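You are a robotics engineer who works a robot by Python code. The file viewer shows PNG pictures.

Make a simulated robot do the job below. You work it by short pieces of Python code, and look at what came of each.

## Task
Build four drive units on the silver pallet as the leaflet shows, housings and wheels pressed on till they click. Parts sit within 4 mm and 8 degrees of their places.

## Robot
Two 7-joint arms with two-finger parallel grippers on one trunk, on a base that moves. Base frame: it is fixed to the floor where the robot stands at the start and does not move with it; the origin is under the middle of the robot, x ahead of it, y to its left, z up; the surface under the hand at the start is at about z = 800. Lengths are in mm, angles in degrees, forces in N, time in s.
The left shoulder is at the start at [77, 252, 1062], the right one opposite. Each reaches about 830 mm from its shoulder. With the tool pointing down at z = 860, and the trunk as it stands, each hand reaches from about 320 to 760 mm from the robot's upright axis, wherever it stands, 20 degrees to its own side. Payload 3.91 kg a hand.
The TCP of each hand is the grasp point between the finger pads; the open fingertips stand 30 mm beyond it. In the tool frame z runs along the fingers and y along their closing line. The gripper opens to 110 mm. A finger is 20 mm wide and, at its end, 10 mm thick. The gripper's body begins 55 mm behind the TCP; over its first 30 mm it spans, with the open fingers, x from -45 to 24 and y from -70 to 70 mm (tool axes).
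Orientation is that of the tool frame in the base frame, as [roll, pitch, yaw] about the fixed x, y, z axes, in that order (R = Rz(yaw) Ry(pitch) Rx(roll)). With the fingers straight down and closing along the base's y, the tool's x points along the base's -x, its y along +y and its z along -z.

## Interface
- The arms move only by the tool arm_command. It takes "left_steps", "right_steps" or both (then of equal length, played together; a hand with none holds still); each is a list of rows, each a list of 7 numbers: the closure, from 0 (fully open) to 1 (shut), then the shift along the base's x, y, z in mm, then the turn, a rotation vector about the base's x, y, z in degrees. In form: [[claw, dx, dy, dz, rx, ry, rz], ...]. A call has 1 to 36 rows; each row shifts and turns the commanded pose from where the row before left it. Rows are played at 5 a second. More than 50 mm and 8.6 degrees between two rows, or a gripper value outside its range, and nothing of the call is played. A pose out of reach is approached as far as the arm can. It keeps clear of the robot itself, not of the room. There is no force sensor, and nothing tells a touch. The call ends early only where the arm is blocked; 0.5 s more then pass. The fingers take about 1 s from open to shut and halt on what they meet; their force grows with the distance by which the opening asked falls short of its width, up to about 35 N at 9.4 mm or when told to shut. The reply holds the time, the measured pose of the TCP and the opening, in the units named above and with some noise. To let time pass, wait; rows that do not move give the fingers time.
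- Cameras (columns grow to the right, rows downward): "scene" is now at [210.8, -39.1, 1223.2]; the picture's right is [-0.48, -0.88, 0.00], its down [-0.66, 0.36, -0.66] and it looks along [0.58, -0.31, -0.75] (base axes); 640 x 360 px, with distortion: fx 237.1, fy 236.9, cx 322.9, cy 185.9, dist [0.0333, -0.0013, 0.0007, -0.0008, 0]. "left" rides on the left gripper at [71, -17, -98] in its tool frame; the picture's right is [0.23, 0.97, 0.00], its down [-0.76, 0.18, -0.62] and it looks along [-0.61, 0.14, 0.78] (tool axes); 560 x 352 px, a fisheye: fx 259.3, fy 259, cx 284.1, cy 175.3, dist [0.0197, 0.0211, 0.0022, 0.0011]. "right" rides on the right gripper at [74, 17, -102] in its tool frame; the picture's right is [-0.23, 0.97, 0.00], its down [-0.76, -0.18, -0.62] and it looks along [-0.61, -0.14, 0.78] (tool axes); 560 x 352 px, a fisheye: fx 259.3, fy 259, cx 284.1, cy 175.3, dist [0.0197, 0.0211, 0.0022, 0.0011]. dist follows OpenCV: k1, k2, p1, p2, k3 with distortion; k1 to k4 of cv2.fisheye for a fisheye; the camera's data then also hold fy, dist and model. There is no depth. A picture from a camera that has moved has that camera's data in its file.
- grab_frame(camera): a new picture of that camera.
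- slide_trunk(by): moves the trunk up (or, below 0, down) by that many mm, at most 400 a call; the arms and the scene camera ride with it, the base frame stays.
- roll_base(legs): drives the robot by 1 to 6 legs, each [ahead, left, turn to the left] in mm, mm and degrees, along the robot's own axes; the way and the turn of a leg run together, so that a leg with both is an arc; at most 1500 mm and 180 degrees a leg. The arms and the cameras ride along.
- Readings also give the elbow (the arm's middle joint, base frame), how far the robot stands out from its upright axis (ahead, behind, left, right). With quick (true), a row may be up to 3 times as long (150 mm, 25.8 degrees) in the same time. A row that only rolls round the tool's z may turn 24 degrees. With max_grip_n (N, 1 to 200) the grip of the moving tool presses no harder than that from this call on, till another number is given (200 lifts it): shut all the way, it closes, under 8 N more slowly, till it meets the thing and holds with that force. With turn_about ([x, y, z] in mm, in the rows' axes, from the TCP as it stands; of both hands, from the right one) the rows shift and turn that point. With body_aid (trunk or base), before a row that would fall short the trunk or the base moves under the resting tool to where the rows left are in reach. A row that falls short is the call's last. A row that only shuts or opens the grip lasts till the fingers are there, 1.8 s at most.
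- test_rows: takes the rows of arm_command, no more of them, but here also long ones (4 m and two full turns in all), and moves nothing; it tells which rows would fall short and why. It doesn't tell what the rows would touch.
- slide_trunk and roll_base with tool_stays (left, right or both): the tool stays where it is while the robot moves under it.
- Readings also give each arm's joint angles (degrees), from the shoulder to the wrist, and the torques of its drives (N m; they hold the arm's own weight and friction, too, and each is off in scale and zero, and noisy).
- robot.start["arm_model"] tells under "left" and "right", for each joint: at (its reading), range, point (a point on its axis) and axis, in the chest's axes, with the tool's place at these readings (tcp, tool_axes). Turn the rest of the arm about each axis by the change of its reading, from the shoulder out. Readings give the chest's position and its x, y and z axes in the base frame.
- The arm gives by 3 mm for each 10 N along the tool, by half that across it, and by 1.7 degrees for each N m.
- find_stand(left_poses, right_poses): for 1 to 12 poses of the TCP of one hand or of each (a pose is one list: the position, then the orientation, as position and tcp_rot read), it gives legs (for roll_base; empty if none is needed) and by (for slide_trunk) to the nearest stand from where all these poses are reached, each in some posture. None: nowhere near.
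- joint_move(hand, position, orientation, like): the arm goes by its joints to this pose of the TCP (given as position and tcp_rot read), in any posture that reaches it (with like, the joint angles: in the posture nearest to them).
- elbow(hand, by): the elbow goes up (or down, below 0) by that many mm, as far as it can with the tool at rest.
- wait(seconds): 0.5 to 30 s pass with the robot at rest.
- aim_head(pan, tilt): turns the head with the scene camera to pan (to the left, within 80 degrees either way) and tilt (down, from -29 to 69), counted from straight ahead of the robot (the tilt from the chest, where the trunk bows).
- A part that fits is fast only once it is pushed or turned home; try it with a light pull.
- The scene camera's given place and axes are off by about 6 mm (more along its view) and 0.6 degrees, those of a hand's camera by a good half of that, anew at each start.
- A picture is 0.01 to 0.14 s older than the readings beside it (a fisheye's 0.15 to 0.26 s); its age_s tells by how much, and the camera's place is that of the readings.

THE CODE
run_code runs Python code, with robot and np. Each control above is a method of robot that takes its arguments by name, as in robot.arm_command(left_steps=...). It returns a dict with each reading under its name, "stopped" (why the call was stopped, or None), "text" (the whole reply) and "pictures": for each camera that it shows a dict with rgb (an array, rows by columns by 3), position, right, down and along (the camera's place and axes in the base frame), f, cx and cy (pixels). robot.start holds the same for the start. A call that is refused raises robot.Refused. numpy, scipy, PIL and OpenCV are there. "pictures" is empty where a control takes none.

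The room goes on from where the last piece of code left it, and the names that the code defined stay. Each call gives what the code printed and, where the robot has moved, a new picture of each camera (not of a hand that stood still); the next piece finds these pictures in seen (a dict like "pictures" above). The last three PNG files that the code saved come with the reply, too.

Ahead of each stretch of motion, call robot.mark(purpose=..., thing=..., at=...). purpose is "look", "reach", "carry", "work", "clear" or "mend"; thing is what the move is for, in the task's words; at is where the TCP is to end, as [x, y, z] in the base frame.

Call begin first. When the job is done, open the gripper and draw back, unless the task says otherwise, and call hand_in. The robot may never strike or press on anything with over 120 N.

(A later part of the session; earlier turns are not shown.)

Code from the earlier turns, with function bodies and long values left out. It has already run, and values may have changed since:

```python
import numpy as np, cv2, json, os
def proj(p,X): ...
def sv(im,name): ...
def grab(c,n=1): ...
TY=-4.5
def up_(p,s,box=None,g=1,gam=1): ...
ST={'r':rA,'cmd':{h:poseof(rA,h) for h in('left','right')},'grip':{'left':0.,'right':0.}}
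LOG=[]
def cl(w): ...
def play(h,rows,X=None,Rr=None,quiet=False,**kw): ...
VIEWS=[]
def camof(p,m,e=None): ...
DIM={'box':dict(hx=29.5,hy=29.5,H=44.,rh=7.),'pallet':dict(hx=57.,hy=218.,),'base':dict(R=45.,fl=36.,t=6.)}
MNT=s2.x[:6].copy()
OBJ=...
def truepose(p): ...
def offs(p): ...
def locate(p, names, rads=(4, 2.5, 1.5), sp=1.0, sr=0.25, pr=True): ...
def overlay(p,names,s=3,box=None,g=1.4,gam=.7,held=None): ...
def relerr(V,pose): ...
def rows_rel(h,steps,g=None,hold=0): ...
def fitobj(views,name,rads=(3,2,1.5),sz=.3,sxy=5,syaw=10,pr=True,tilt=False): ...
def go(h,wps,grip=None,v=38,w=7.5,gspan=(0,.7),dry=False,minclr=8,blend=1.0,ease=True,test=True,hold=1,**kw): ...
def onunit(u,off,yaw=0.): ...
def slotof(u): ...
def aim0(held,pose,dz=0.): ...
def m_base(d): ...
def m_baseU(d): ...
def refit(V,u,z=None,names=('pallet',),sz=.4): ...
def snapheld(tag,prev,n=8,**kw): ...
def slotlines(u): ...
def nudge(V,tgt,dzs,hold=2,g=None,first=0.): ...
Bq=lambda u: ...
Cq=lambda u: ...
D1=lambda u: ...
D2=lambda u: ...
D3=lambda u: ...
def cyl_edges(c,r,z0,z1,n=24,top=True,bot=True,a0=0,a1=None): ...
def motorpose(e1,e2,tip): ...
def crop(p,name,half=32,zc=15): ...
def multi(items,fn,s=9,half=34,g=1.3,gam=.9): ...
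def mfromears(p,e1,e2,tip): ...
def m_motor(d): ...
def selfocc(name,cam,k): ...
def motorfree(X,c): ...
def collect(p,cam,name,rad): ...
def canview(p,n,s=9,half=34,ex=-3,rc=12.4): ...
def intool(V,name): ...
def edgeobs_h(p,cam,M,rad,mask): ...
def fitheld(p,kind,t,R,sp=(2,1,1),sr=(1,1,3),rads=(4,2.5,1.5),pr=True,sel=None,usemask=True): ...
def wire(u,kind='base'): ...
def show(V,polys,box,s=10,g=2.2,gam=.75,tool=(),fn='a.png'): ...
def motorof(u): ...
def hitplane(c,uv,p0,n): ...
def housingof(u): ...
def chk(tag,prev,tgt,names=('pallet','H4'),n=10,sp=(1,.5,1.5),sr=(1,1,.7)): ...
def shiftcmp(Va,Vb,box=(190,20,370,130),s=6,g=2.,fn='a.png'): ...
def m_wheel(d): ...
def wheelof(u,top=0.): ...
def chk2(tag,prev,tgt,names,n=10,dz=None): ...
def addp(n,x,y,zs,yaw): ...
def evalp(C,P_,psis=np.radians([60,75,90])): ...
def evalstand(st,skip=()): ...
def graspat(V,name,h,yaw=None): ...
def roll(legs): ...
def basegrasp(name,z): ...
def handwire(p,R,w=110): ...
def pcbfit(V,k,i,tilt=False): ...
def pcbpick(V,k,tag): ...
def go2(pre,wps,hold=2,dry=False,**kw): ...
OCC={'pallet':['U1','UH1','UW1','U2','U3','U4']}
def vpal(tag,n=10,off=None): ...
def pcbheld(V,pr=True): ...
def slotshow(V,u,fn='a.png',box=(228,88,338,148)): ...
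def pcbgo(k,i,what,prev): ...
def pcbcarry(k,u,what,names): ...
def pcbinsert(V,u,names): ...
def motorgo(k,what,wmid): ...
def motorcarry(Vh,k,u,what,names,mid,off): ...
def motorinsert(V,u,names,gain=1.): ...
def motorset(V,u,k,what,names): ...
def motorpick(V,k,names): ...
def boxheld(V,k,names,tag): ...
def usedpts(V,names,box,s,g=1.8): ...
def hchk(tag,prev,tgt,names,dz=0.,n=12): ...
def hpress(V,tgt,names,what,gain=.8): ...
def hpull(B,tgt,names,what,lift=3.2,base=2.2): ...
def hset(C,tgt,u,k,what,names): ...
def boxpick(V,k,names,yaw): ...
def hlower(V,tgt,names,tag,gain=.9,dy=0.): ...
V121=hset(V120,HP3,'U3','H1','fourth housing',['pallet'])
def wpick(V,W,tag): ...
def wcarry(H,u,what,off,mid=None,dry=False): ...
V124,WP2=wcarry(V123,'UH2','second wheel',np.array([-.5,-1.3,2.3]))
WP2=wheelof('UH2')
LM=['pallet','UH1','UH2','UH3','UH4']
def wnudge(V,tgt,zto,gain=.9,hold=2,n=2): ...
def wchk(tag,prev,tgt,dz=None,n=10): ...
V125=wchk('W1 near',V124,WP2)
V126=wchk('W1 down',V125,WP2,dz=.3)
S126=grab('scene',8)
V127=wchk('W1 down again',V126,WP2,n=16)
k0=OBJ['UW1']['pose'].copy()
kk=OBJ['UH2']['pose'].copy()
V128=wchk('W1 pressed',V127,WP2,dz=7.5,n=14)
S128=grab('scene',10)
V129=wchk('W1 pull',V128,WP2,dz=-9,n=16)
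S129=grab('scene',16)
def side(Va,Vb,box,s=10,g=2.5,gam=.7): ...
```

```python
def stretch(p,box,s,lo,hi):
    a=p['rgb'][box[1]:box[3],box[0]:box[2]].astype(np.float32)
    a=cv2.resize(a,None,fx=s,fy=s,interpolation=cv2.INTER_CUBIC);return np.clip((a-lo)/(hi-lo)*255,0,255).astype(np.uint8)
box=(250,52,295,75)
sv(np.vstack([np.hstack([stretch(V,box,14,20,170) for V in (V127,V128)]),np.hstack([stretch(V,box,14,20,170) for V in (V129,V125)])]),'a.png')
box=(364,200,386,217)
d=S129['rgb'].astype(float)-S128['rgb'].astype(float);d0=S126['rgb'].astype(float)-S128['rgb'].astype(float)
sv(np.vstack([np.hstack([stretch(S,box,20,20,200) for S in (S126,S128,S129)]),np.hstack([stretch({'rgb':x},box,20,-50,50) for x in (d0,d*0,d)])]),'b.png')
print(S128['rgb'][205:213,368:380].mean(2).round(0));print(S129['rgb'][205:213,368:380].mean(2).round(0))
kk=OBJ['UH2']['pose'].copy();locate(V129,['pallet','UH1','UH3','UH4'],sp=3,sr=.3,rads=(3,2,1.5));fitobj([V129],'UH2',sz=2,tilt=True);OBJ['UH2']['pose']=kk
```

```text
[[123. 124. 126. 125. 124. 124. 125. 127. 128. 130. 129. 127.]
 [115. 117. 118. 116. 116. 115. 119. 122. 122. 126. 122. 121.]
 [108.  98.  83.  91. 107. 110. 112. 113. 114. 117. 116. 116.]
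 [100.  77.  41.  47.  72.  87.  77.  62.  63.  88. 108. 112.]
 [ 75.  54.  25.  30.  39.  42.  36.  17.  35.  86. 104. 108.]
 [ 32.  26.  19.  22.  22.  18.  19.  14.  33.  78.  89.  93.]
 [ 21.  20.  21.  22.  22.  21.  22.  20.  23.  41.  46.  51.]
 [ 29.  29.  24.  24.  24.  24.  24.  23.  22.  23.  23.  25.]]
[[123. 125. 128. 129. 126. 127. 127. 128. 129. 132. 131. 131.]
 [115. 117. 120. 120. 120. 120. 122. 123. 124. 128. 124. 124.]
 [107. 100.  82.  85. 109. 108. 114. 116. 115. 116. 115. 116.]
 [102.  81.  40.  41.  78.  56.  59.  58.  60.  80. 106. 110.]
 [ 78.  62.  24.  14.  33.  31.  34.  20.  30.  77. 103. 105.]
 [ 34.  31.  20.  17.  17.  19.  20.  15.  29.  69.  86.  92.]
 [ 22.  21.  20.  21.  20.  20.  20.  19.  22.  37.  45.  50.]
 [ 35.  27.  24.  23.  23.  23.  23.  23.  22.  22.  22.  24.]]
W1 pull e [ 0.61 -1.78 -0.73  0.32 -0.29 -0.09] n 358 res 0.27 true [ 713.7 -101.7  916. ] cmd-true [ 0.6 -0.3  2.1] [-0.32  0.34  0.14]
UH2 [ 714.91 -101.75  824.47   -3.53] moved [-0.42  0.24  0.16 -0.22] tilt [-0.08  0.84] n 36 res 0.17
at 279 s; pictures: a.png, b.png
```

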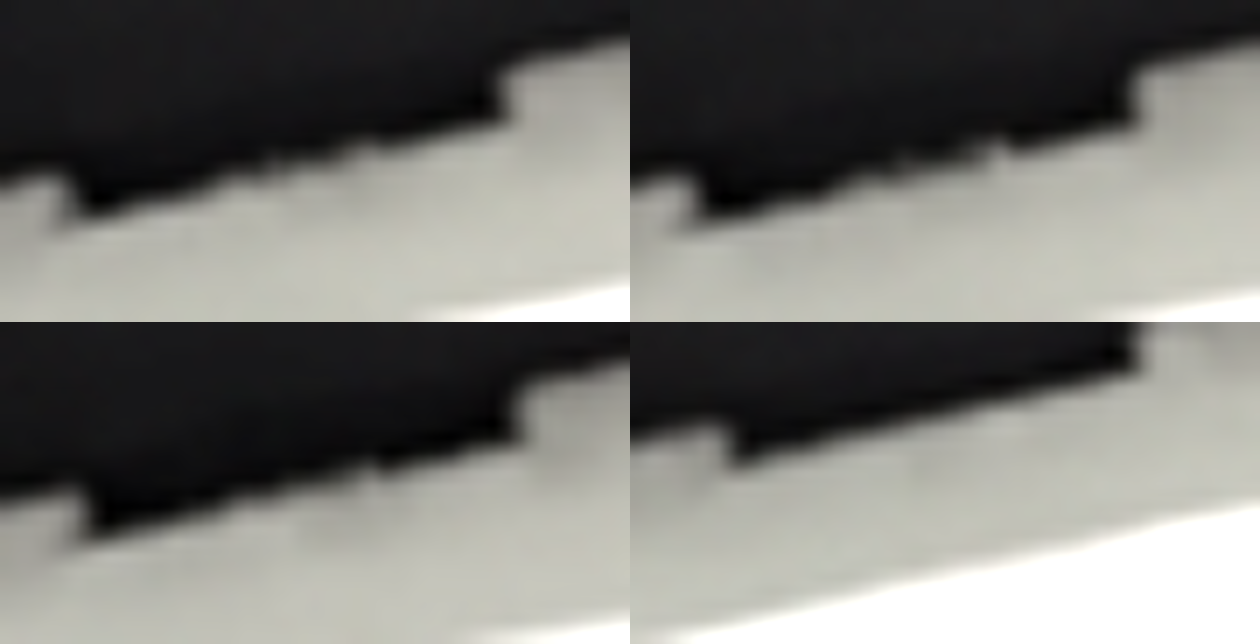

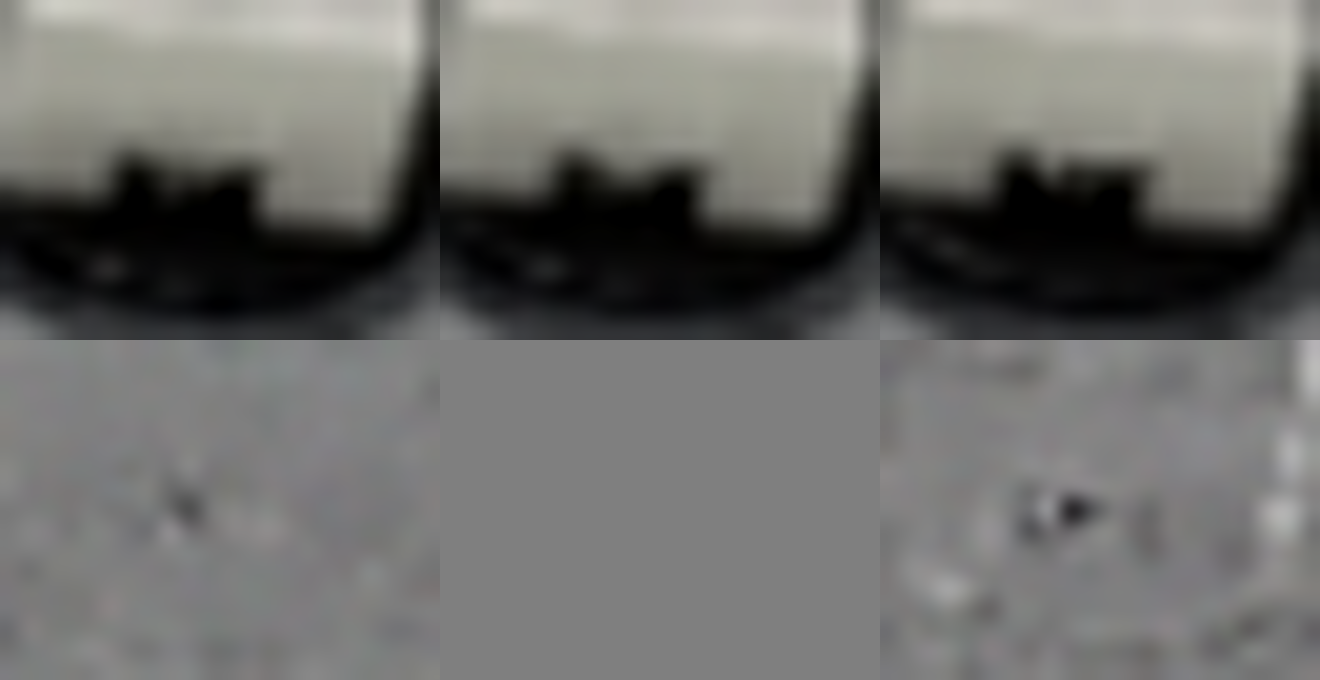

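```python
print(DIM['box'])
play('right',rows_rel('right',[(.4,0,2.)],hold=2))
V130=wchk('W1 pull2',V129,WP2,n=16)
S130=grab('scene',16)
kk=OBJ['UH2']['pose'].copy();locate(V130,['pallet','UH1','UH3','UH4'],sp=3,sr=.3,rads=(3,2,1.5));fitobj([V130],'UH2',sz=2,tilt=True);OBJ['UH2']['pose']=kk
box=(356,188,396,222)
sv(np.vstack([np.hstack([stretch(S,box,11,10,200) for S in (S128,S129,S130)]),np.hstack([stretch({'rgb':S['rgb'].astype(float)-S128['rgb'].astype(float)},box,11,-50,50) for S in (S126,S129,S130)])]),'b.png')
box=(250,52,295,75)
sv(np.hstack([stretch(V,box,14,20,170) for V in (V129,V130)]),'a.png')
```

```text
{'hx': 29.819840375984644, 'hy': 29.826907700828247, 'H': 43.05706539505175, 'rh': 8.20977895725613}
right t=279.9 pos [ 715.2 -103.7  920.4] yaw -3.5 | dev [ 0.6 -1.7  0.3] rot [ 0.4 -0.1 -0.3] | w 44.6 | q [  90   67 -100  100   82  -71   73] | armclr 131 hand [147.  70.] | chest z 1251 | stopped None
W1 pull2 e [ 0.81 -1.65 -0.67  0.41 -0.31 -0.07] n 379 res 0.25 true [ 714.2 -101.5  918.1] cmd-true [ 0.4 -0.4  2.1] [-0.41  0.36  0.12]
part - place: d [-0.65  0.39 28.57] rot [ 0.46 -0.12 -0.01]
hub end off [-0.53  0.71 -7.43]
W1 pull2 e [ 0.81 -1.58 -0.65  0.4  -0.31 -0.08] n 353 res 0.24 true [ 714.3 -101.5  918.1] cmd-true [ 0.4 -0.5  2.1] [-0.4   0.36  0.13]
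UH2 [ 714.47 -101.81  825.94   -4.49] moved [-0.86  0.18  1.63 -1.18] tilt [0.03 2.34] n 27 res 0.19
at 280 s; pictures: scene, b.png, a.png
```

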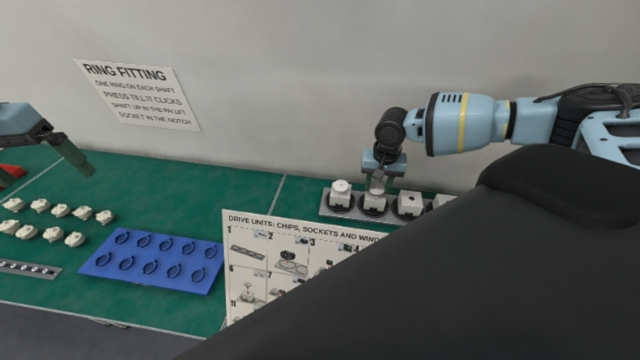

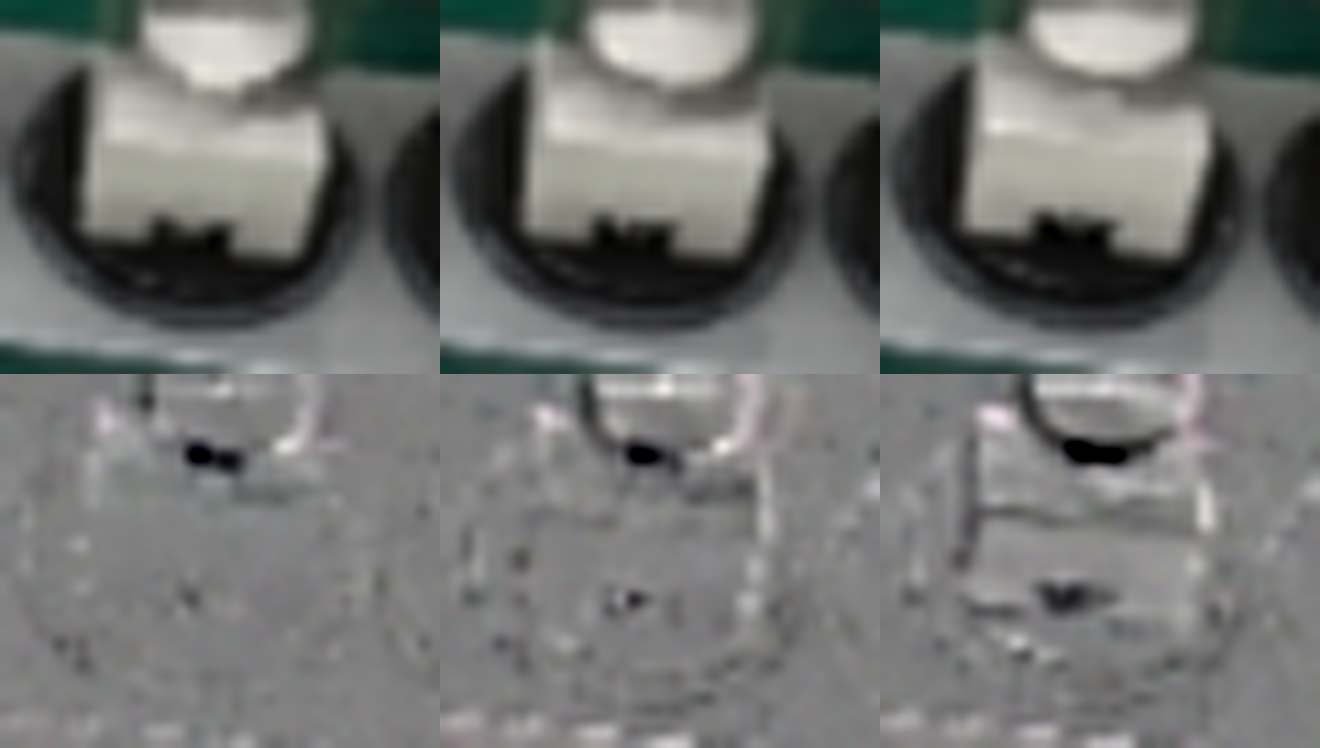

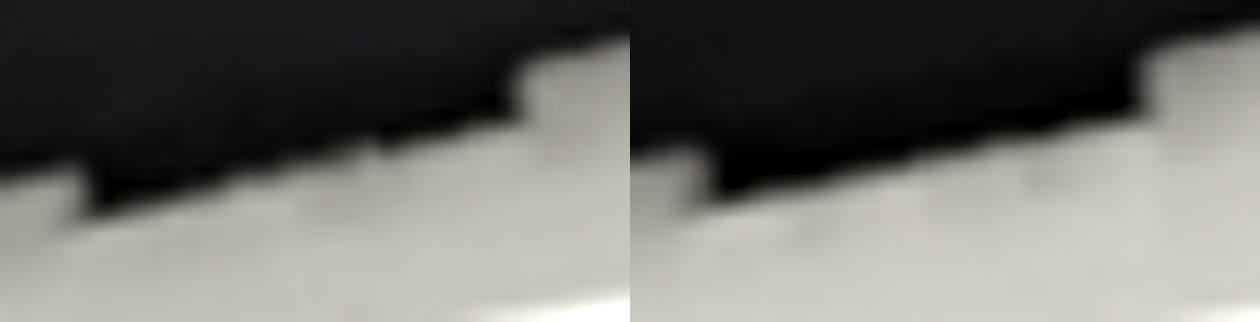

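```python
def wset(V,tgt,u,what,seat=22.6,extra=.7):
    d,_=relerr(V,tgt);z=d[2]-seat+extra
    robot.mark(purpose='clear',thing=what,at=[float(a) for a in ST['cmd']['right'][0]+[0,0,25]])
    play('right',rows_rel('right',[(0,0,-z*.55),(0,0,-z*.45)],hold=1)+[[cl(58),0,0,0,0,0,0]])
    m='UW'+u[2];OBJ[m]={'kind':'wheel','pose':np.r_[tgt[:2],tgt[2]+22.8,tgt[3]],'table':False}
    if 'table' not in OBJ['UW1']: OBJ[m].pop('table')
    OCC['pallet']+=[m]
    W=vpal(what+' released',n=14);W['e']=V['e'].copy()
    locate(W,['pallet']+[k for k in ['UH1','UH2','UH3','UH4'] if k!=u],sp=3,sr=.3,rads=(5,3,2,1.5))
    fitobj([W],u,sz=2,tilt=True);fitobj([W],m,sz=2,syaw=.01,tilt=True);return W
print(OBJ['UW1'])
V131=wset(V130,WP2,'UH2','second wheel')
sv(overlay(V131,['UH1','UH2','UH3','UW2'],s=4,box=(170,0,420,220)),'a.png')
```

```text
{'kind': 'wheel', 'pose': array([721.92335451,   3.91892971, 889.59345021,  -4.59993323]), 'table': False}
part - place: d [-0.64  0.46 28.58] rot [ 0.44 -0.12 -0.02]
right t=281.0 pos [ 716.  -103.2  913.9] yaw -3.5 | dev [ 1.4 -1.2  0.4] rot [ 0.4 -0.1 -0.3] | w 58.5 | q [  89   67 -100  100   82  -70   74] | armclr 130 hand [149.  69.] | chest z 1251 | stopped None
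second wheel released e [ 0.52 -1.56 -0.64  0.36 -0.22 -0.12] n 342 res 0.28 true [ 714.  -101.5  911.4] cmd-true [ 0.7 -0.5  2. ] [-0.36  0.27  0.17]
UH2 [ 715.32 -102.13  824.33   -4.94] moved [-0.01 -0.14  0.03 -1.63] tilt [-0.01  0.12] n 51 res 0.27
UW2 [ 715.81 -101.42  889.07   -3.31] moved [ 0.49  0.57 -1.03 -0.  ] tilt [ 0.17 -1.02] n 48 res 0.22
at 281 s; pictures: scene, right, a.png
```

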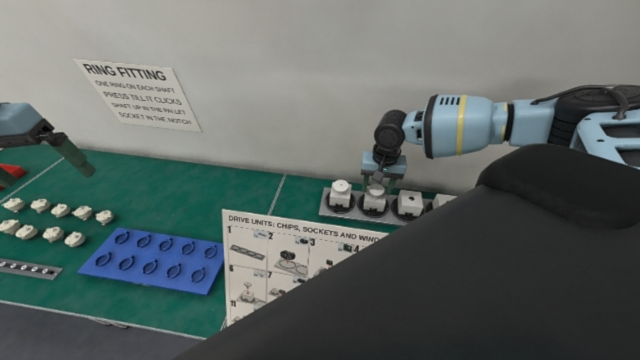

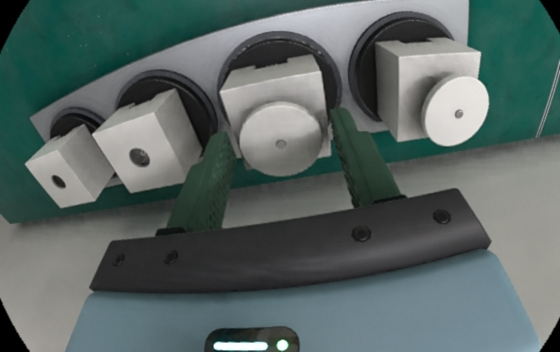

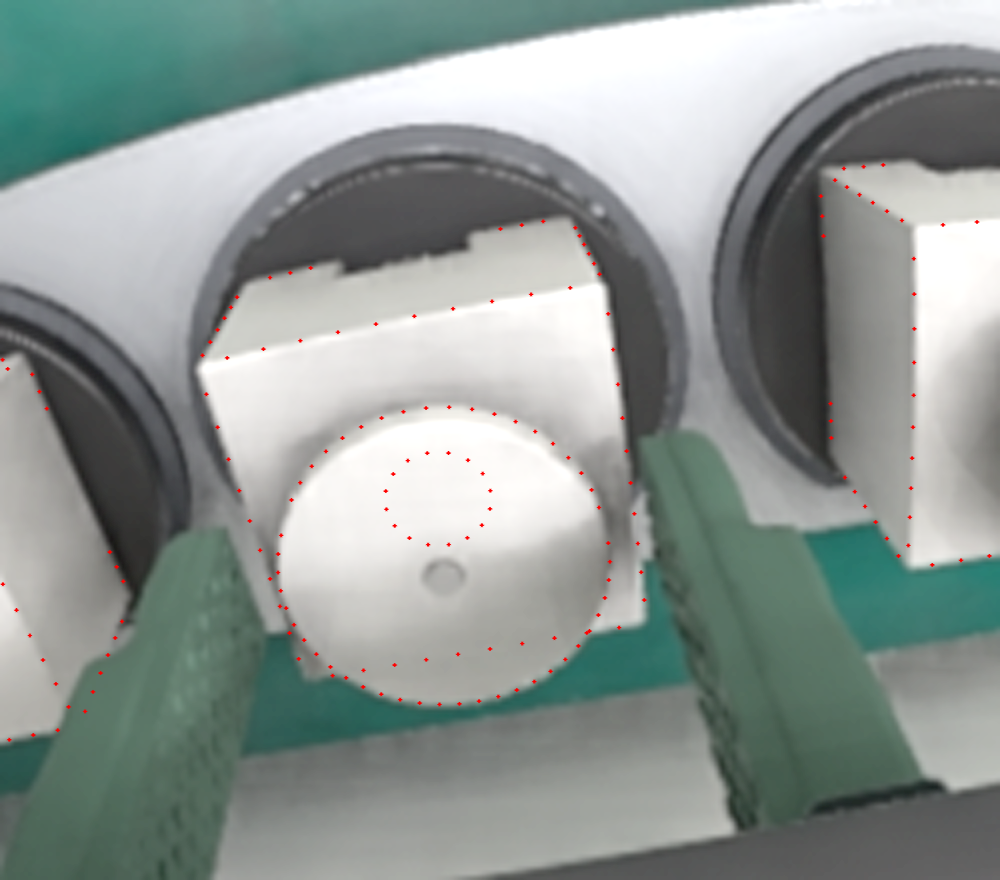

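```python
def wreach(W,what,off,dry=False):
    p0=ST['cmd']['right'][0];o=OBJ[W]['pose'];hv=np.r_[o[:2],884.5]+off
    dirn=(hv-p0)[:2];dirn/=np.linalg.norm(dirn)
    wps=[(p0+[0,0,34],None),(np.r_[hv[:2]-dirn*25,hv[2]+18],TY),(hv,TY)]
    if dry:
        rows=go('right',wps,dry=True);X=p0+np.cumsum(np.array(rows)[:,1:4],0);print(X.round(1));return
    robot.mark(purpose='reach',thing=what,at=[float(a) for a in np.r_[o[:2],858]])
    go('right',wps,hold=2);return vpal('over '+W,n=10,off=off)
wreach('W3','third wheel',np.array([-.5,-.5,1.8]),dry=True)
```

```text
rows 18 clear leaflet/wall [99. 71.] every row is in reach
[[ 714.4 -102.5  921.5]
 [ 711.1 -110.8  939.4]
 [ 700.4 -137.   943.9]
 [ 687.  -169.8  941.2]
 [ 673.6 -202.8  938.2]
 [ 660.1 -235.9  935.1]
 [ 646.6 -269.   932.1]
 [ 633.2 -302.   929.1]
 [ 619.7 -335.1  926. ]
 [ 606.2 -368.1  923. ]
 [ 592.8 -401.2  919.9]
 [ 579.3 -434.2  916.9]
 [ 565.9 -467.3  913.8]
 [ 552.4 -500.4  910.8]
 [ 538.9 -533.4  907.7]
 [ 526.  -565.1  901.8]
 [ 516.8 -587.7  890.9]
 [ 514.1 -594.2  886.3]]
at 281 s; pictures: scene
```

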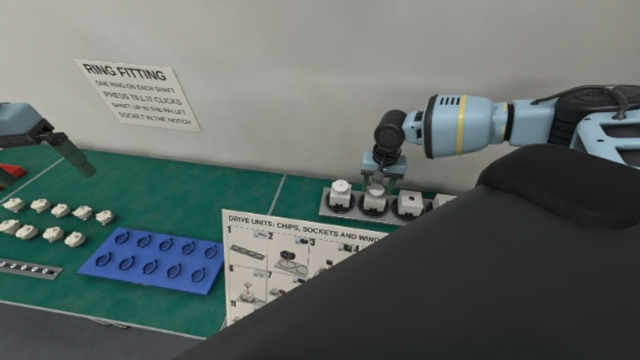

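```python
def wreach(W,what,off,dry=False):
    p0=ST['cmd']['right'][0];o=OBJ[W]['pose'];hv=np.r_[o[:2],884.5]+off
    dirn=(hv-p0)[:2];dirn/=np.linalg.norm(dirn)
    wps=[(p0+[0,0,44],None),(np.r_[hv[:2]-dirn*25,hv[2]+18],TY),(hv,TY)]
    if dry:
        rows=go('right',wps,dry=True);X=p0+np.cumsum(np.array(rows)[:,1:4],0);print(X.round(1));return
    robot.mark(purpose='reach',thing=what,at=[float(a) for a in np.r_[o[:2],858]])
    go('right',wps,hold=2);return vpal('over '+W,n=10,off=off)
V132=wreach('W3','third wheel',np.array([-.5,-.5,1.8]))
locate(V132,['W3','W4','rack'],sp=3,sr=.3,rads=(7,5,3,2,1.5))
locate(V132,['W3','W4'],sp=3,sr=.25,rads=(3,2,1.5))
fitobj([V132],'W3',syaw=.01)
print(intool(V132,'W3')[0])
sv(overlay(V132,['W3','W4','rack'],s=3,box=(130,0,560,260)),'a.png')
```

```text
right t=285.1 pos [ 515.2 -596.6  886.1] yaw -4.9 | dev [ 1.1 -2.4 -0.2] rot [ 0.1 -0.1 -0.4] | w 58.5 | q [  90  132 -121   95   95  -50    0] | armclr 186 hand [343. 228.] | chest z 1251 | stopped None
over W3 e [ 2.46 -1.96 -0.3  -0.01  0.03 -0.38] n 143 res 0.15 true [ 515.4 -594.1  884.6] cmd-true [-1.3 -0.1  1.7] [0.01 0.02 0.43]
over W3 e [ 2.47 -1.98 -0.29  0.01  0.04 -0.37] n 96 res 0.13 true [ 515.4 -594.1  884.6] cmd-true [-1.3 -0.1  1.7] [-0.01  0.01  0.42]
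W3 [ 514.63 -593.78  835.33   -0.  ] moved [-0.01 -0.03 -0.03 -0.  ] tilt [0. 0.] n 48 res 0.15
[ 0.81134216  0.27203196 49.27624873]
at 285 s; pictures: scene, right, a.png
```

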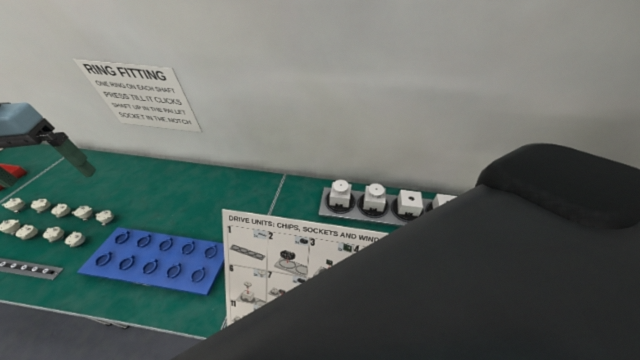

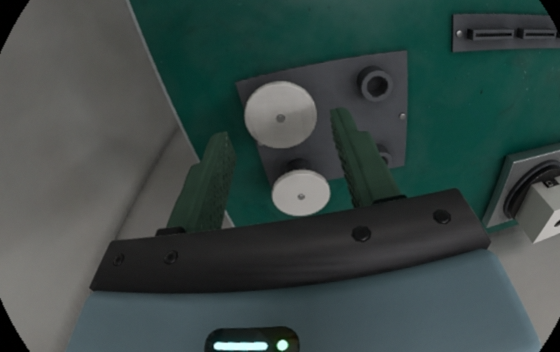

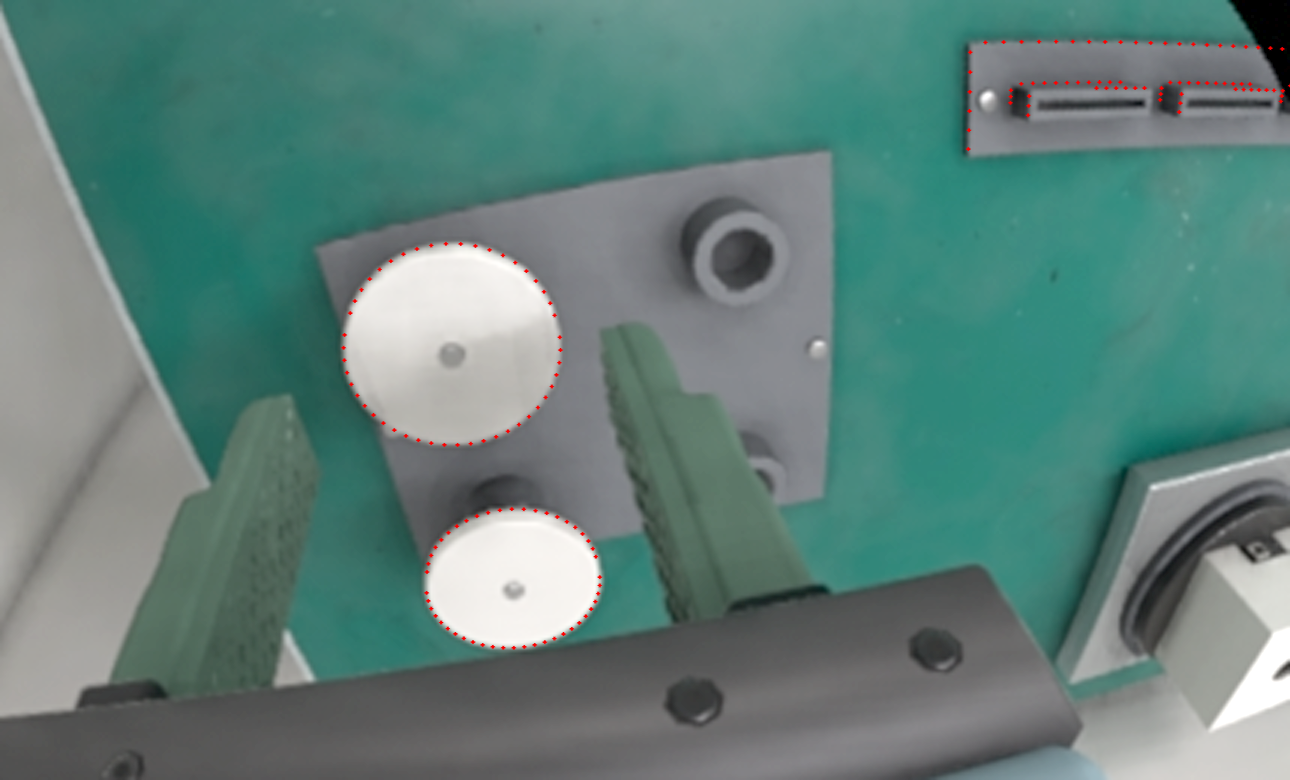

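```python
V133=wpick(V132,'W3','W3 held')
wcarry(V133,'UH3','third wheel',np.array([-.3,-.5,2.5]),dry=True)
```

```text
move [ -1.07   0.47 -26.78]
right t=287.0 pos [ 514.6 -596.6  860.1] yaw -4.9 | dev [ 1.5 -2.8  0.6] rot [ 0.1 -0.1 -0.4] | w 44.5 | q [  93  130 -127   93   94  -47    0] | armclr 186 hand [346. 229.] | chest z 1251 | stopped None
predicted [-0.3 -0.1 22.5]
held wheel [-1.   -0.13 22.58] rot [0.02 0.09 0.  ] d [-0.7  -0.03  0.08 -0.04  0.09  0.  ] sd [0.24 0.14 0.47 0.57 0.57 0.01] n 33 res 0.12
rows 16 clear leaflet/wall [124.  70.] every row is in reach
[[ 513.1 -593.8  868. ]
 [ 513.6 -592.8  894.5]
 [ 519.3 -581.5  917.7]
 [ 533.1 -553.8  924.3]
 [ 549.  -522.3  926.8]
 [ 564.9 -490.6  929.1]
 [ 580.8 -458.9  931.4]
 [ 596.7 -427.2  933.7]
 [ 612.7 -395.5  936.1]
 [ 628.6 -363.8  938.4]
 [ 644.5 -332.1  940.7]
 [ 660.4 -300.4  943. ]
 [ 676.3 -268.7  945.3]
 [ 691.9 -237.8  945.6]
 [ 703.4 -214.8  939.8]
 [ 706.8 -208.   936.4]]
at 287 s; pictures: scene, right
```

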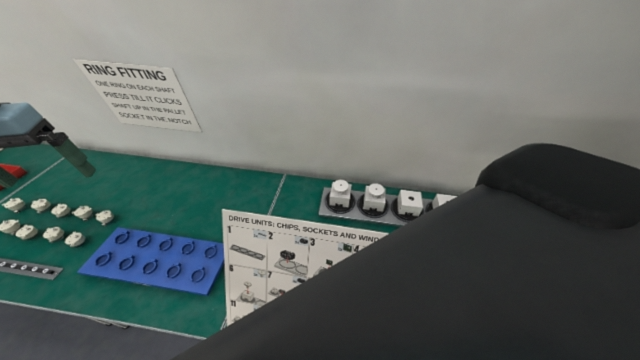

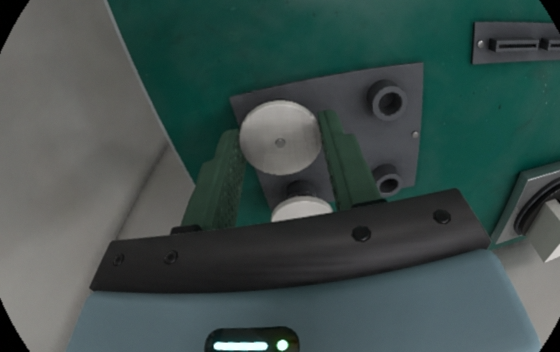

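```python
V134,WP3=wcarry(V133,'UH3','third wheel',np.array([-.3,-.5,2.5]))
OBJ['W3old']=OBJ.pop('W3')
locate(V134,LM,sp=3,sr=.3,rads=(5,3,2,1.5))
locate(V134,['pallet','UH1','UH2','UH4'],sp=3,sr=.3,rads=(3,2,1.5))
fitobj([V134],'UH3',sz=.1,rads=(3,2,1.5,1.2));WP3=wheelof('UH3');relerr(V134,WP3)
fitobj([V134],'UW2',sz=2,syaw=.01)
sv(overlay(V134,['UH2','UH3','UH4','UW2'],s=3,box=(80,0,520,260),held=V134['held']),'a.png')
```

```text
right t=290.9 pos [ 707.3 -209.6  935.8] yaw -4.5 | dev [ 0.5 -1.6 -0.6] rot [ 0.1 -0.1 -0.6] | w 44.5 | q [ 84  84 -92 107  82 -72  64] | armclr 154 hand [147.  69.] | chest z 1250 | stopped None
third wheel over UH3 e [ 0.75 -1.34 -0.94 -0.03 -0.12 -0.39] n 357 res 0.23 true [ 706.4 -207.2  934. ] cmd-true [ 0.4 -0.8  2.3] [0.03 0.17 0.44]
third wheel over UH3 e [ 0.8  -1.24 -0.94 -0.06 -0.09 -0.4 ] n 318 res 0.24 true [ 706.4 -207.2  934. ] cmd-true [ 0.4 -0.9  2.3] [0.06 0.14 0.45]
UH3 [ 708.15 -207.54  824.28   -3.76] moved [0.04 0.17 0.   0.16] tilt [0. 0.] n 39 res 0.15
part - place: d [-0.69  0.12 44.16] rot [-0.02 -0.05 -0.61]
UW2 [ 715.38 -101.16  889.73   -3.31] moved [-0.44  0.26  0.65 -0.  ] tilt [0. 0.] n 46 res 0.15
at 291 s; pictures: scene, right, a.png
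```

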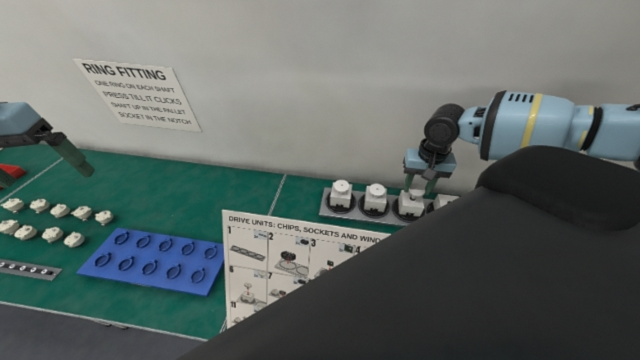

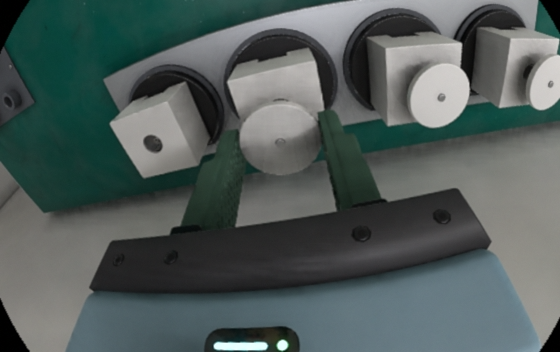

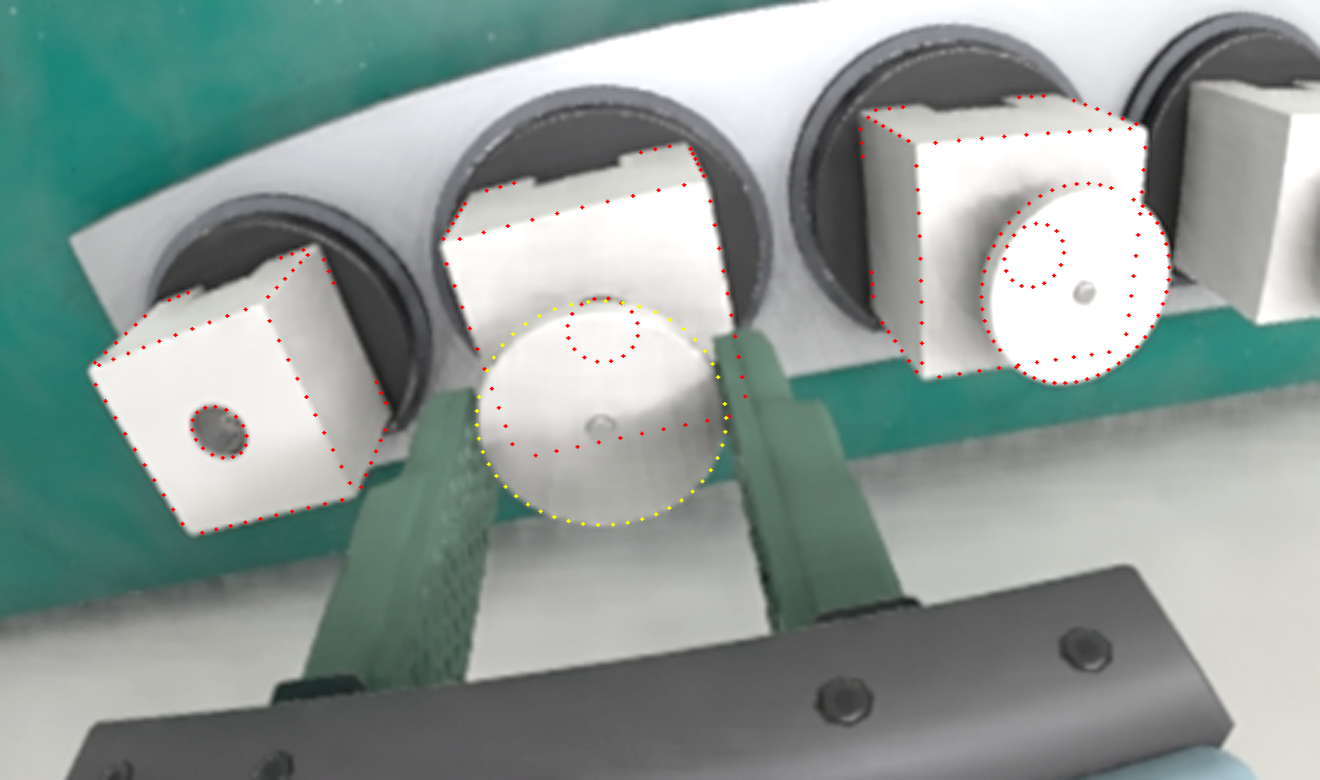

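```python
def shaftshow(V,u,s=20,h=24):
    cam=camof(V,MNT,V['e']);o=OBJ[u]['pose'];c=proj(cam,np.array([[o[0],o[1],866.]]))[0]
    box=(int(c[0])-h,int(c[1])-h,int(c[0])+h,int(c[1])+h);im=stretch(V,box,s//2,10,140).copy();k=s//2
    a=np.linspace(0,2*np.pi,24,endpoint=False)
    for r,z,col in ((8.21,o[2]+43.06,(255,0,0)),(2.5,860.9,(255,255,0)),(0.01,860.9,(0,255,0))):
        for uv in proj(cam,np.c_[o[0]+r*np.cos(a),o[1]+r*np.sin(a),a*0+z]):
            cv2.circle(im,(int(round((uv[0]-box[0]+.5)*k-.5)),int(round((uv[1]-box[1]+.5)*k-.5))),1,col,-1)
    return im
sv(np.hstack([shaftshow(V121,'UH3',26,18),shaftshow(V131,'UH3',26,18),shaftshow(V134,'UH4',26,18)]),'a.png')
print([V['tag'] for V in VIEWS if 'released' in V['tag']])
```

```text
['H3 released', 'second housing released', 'third housing released', 'fourth housing released', 'second wheel released']
at 291 s; pictures: a.png
```

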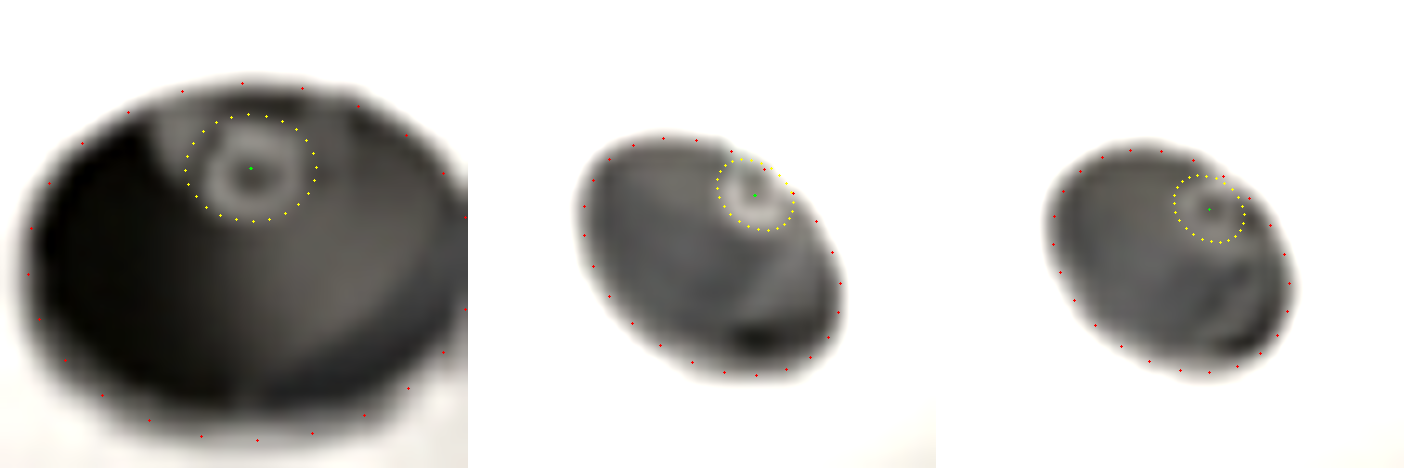

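```python
wnudge(V134,WP3,37.8,gain=.8)
V135=wchk('W3 near',V134,WP3)
S135=grab('scene',10)
```

```text
part - place: d [-0.69  0.12 44.16] rot [-0.02 -0.05 -0.61]
right t=291.9 pos [ 707.1 -208.7  929.8] yaw -4.5 | dev [-0.3 -0.6 -0.2] rot [ 0.1 -0.1 -0.6] | w 44.5 | q [ 88  83 -98 106  82 -70  64] | armclr 157 hand [147.  70.] | chest z 1252 | stopped None
W3 near e [ 0.3  -1.43 -2.05 -0.17  0.   -0.37] n 343 res 0.25 true [ 706.5 -207.5  926.6] cmd-true [ 0.9 -0.7  3.5] [0.17 0.05 0.42]
part - place: d [-0.67 -0.24 36.69] rot [-0.14  0.04 -0.58]
hub end off [-0.72 -0.28  0.69]
at 292 s; pictures: scene, right
```

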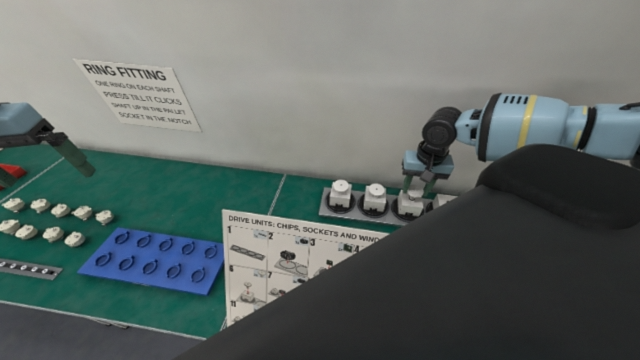

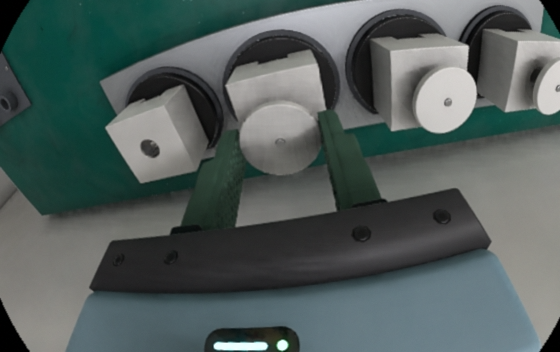

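```python
play('right',rows_rel('right',[(.6,.2,-1.),(0,0,-3.7)],hold=2))
V136=wchk('W3 in hole',V135,WP3)
```

```text
right t=292.8 pos [ 709.2 -208.9  924.6] yaw -4.5 | dev [ 1.2 -1.  -0.7] rot [ 0.1 -0.1 -0.6] | w 44.5 | q [ 87  83 -98 105  82 -69  64] | armclr 156 hand [150.  67.] | chest z 1252 | stopped None
W3 in hole e [ 1.01 -1.43 -0.78 -0.09 -0.07 -0.39] n 342 res 0.25 true [ 707.8 -207.3  923.1] cmd-true [ 0.2 -0.7  2.2] [0.09 0.12 0.44]
part - place: d [ 0.65  0.09 33.26] rot [-0.06 -0.03 -0.61]
hub end off [ 0.67  0.01 -2.74]
at 293 s; pictures: scene, right
```

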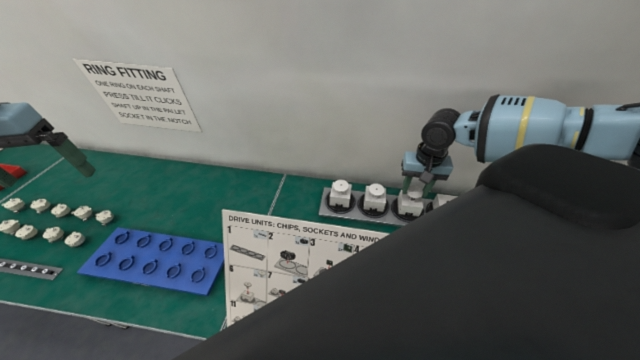

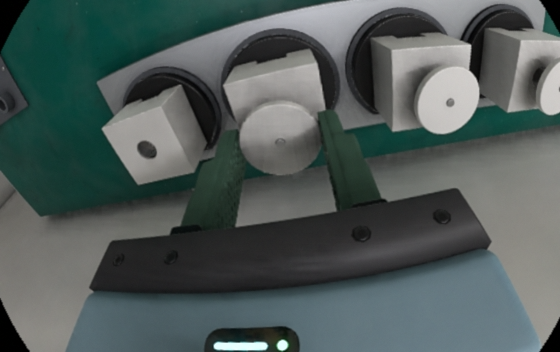

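```python
play('right',rows_rel('right',[(-.45,0,-2.5),(0,0,-4),(0,0,-3.5)],hold=2))
V137=wchk('W3 down',V136,WP3)
S137=grab('scene',10)
shiftcmp(V133,V137,box=(200,70,380,220),s=5,g=1.,fn='b.png')
```

```text
right t=293.9 pos [ 707.6 -209.7  914. ] yaw -4.5 | dev [ 0.1 -1.8 -1.3] rot [ 0.1 -0.1 -0.6] | w 44.5 | q [ 86  82 -99 105  82 -68  64] | armclr 154 hand [150.  69.] | chest z 1252 | stopped None
W3 down e [ 0.79 -1.33 -1.03 -0.1  -0.07 -0.35] n 325 res 0.25 true [ 707.1 -207.2  912.9] cmd-true [ 0.4 -0.8  2.4] [0.1  0.12 0.4 ]
part - place: d [-0.03  0.14 23.01] rot [-0.06 -0.03 -0.57]
hub end off [  0.     0.1  -12.99]
at 294 s; pictures: scene, right, b.png
```

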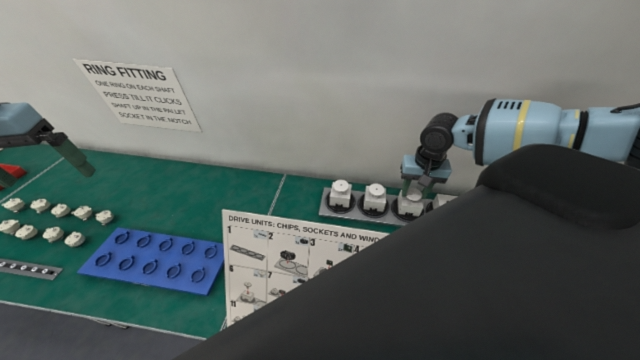

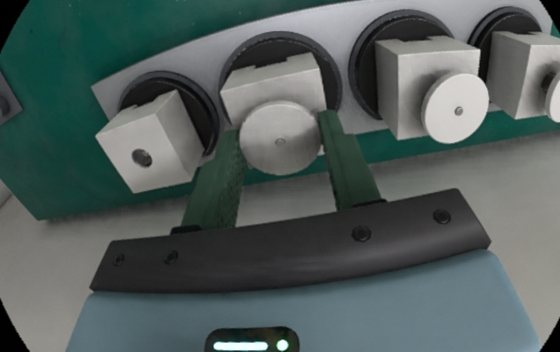

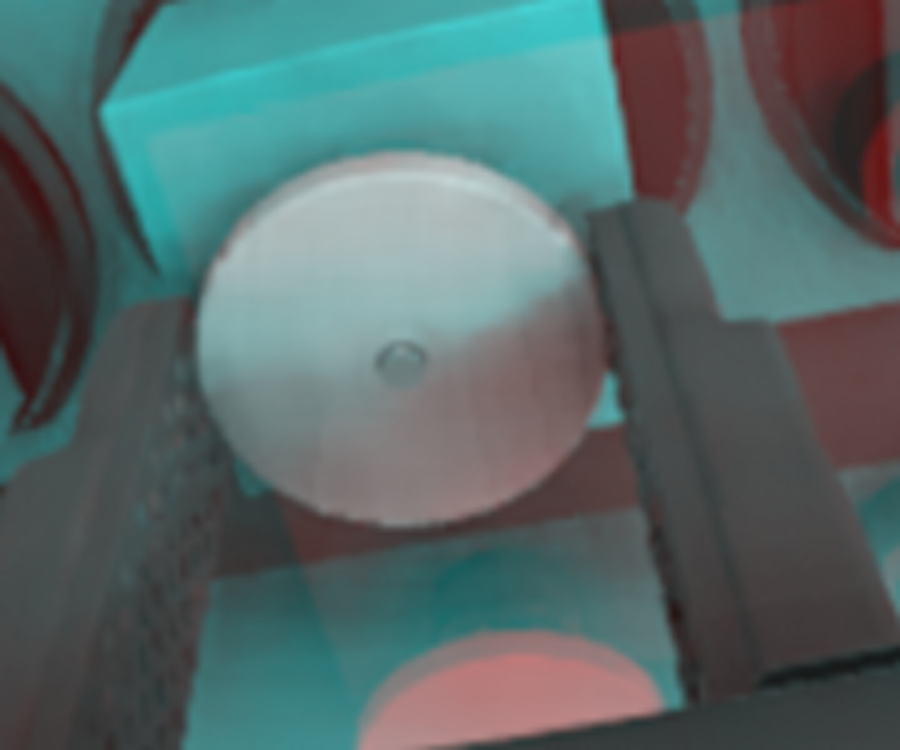

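```python
robot.mark(purpose='work',thing='third wheel',at=[707.1,-207.2,912.2])
play('right',rows_rel('right',[(0,0,-2.5),(0,0,-2.5),(0,0,-2.5),(0,0,-2.4)],hold=2))
V138=wchk('W3 pressed',V137,WP3,dz=9.2,n=14)
S138=grab('scene',10)
shiftcmp(V137,V138,box=(190,20,370,200),s=5,g=1.,fn='b.png')
print(ST['r']['right_joint torques'])
```

```text
right t=295.2 pos [ 708.4 -206.7  913.8] yaw -4.5 | dev [0.9 1.2 8.4] rot [-0.4 -0.3 -0.6] | w 44.5 | q [ 86  82 -99 104  81 -68  64] | armclr 154 hand [150.  69.] | chest z 1251 | stopped None
W3 pressed e [ 0.95 -0.97  8.09 -0.27 -0.25 -0.41] n 323 res 0.25 true [ 707.3 -206.8  912.1] cmd-true [ 0.3 -1.1 -6.7] [0.27 0.3  0.46]
part - place: d [ 0.18  0.44 22.23] rot [-0.23 -0.22 -0.62]
hub end off [  0.34   0.27 -13.77]
[3.63, 2.06, 1.63, -0.23, 0.14, 0.71, -0.02]
at 295 s; pictures: scene, b.png
```

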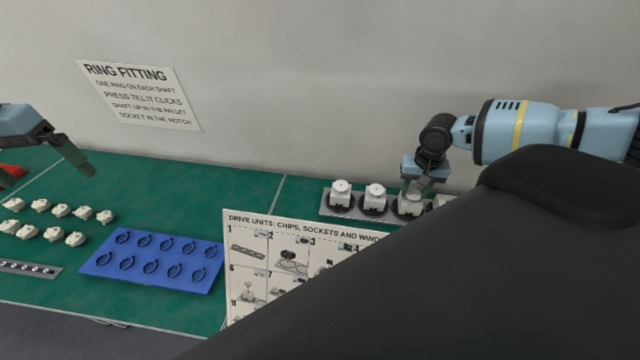

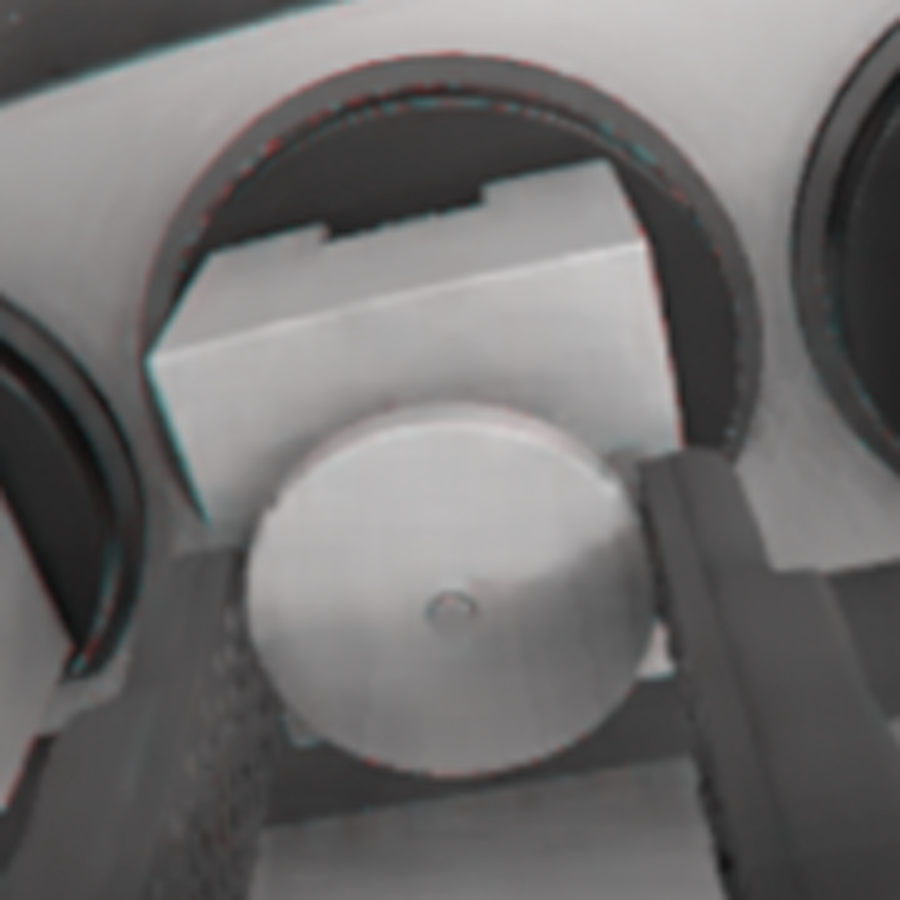

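```python
def wpull(B,tgt,u,what,to=28.2):
    d,_=relerr(B,tgt);comp=2.3-offs(B)[0][2];z=comp+to-d[2];print('lift',z)
    robot.mark(purpose='work',thing=what,at=[float(a) for a in truepose(B)[0]+[0,0,to-d[2]]])
    play('right',rows_rel('right',[(0,0,comp*.5),(0,0,comp*.5),(0,0,(z-comp)*.55),(0,0,(z-comp)*.45)],hold=2))
    V=snapheld(what+' pull',B,16);V['e'][2]-=comp
    locate(V,['pallet']+[k for k in ['UH1','UH2','UH3','UH4'] if k!=u],sp=3,sr=.3,rads=(5,3,2,1.5));relerr(V,tgt)
    kk=OBJ[u]['pose'].copy();fitobj([V],u,sz=2,tilt=True,rads=(4,3,2,1.5));OBJ[u]['pose']=kk;return V
V139=wpull(V138,WP3,'UH3','third wheel')
S139=grab('scene',12)
box=(390,188,430,226)
sv(np.hstack([stretch(S,box,11,10,200) for S in (S138,S139)]+[stretch({'rgb':S139['rgb'].astype(float)-S138['rgb'].astype(float)},box,11,-50,50)]),'b.png')
```

```text
part - place: d [ 0.18  0.44 22.23] rot [-0.23 -0.22 -0.62]
lift 14.955365241636514
right t=296.5 pos [ 708.7 -210.4  919.9] yaw -4.3 | dev [ 1.2 -2.5 -0.5] rot [ 0.1 -0.1 -0.4] | w 44.5 | q [ 86  82 -98 105  82 -69  64] | armclr 153 hand [150.  68.] | chest z 1250 | stopped None
third wheel pull e [ 0.94 -1.43 -1.74 -0.13 -0.07 -0.39] n 297 res 0.28 true [ 707.2 -207.3  917.2] cmd-true [ 0.3 -0.7  3.1] [0.13 0.12 0.44]
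part - place: d [ 0.13  0.03 27.36] rot [-0.1  -0.04 -0.61]
UH3 [ 708.23 -207.83  824.97   -3.96] moved [ 0.07 -0.29  0.69 -0.2 ] tilt [-0.23  2.18] n 25 res 0.11
at 297 s; pictures: scene, right, b.png
```

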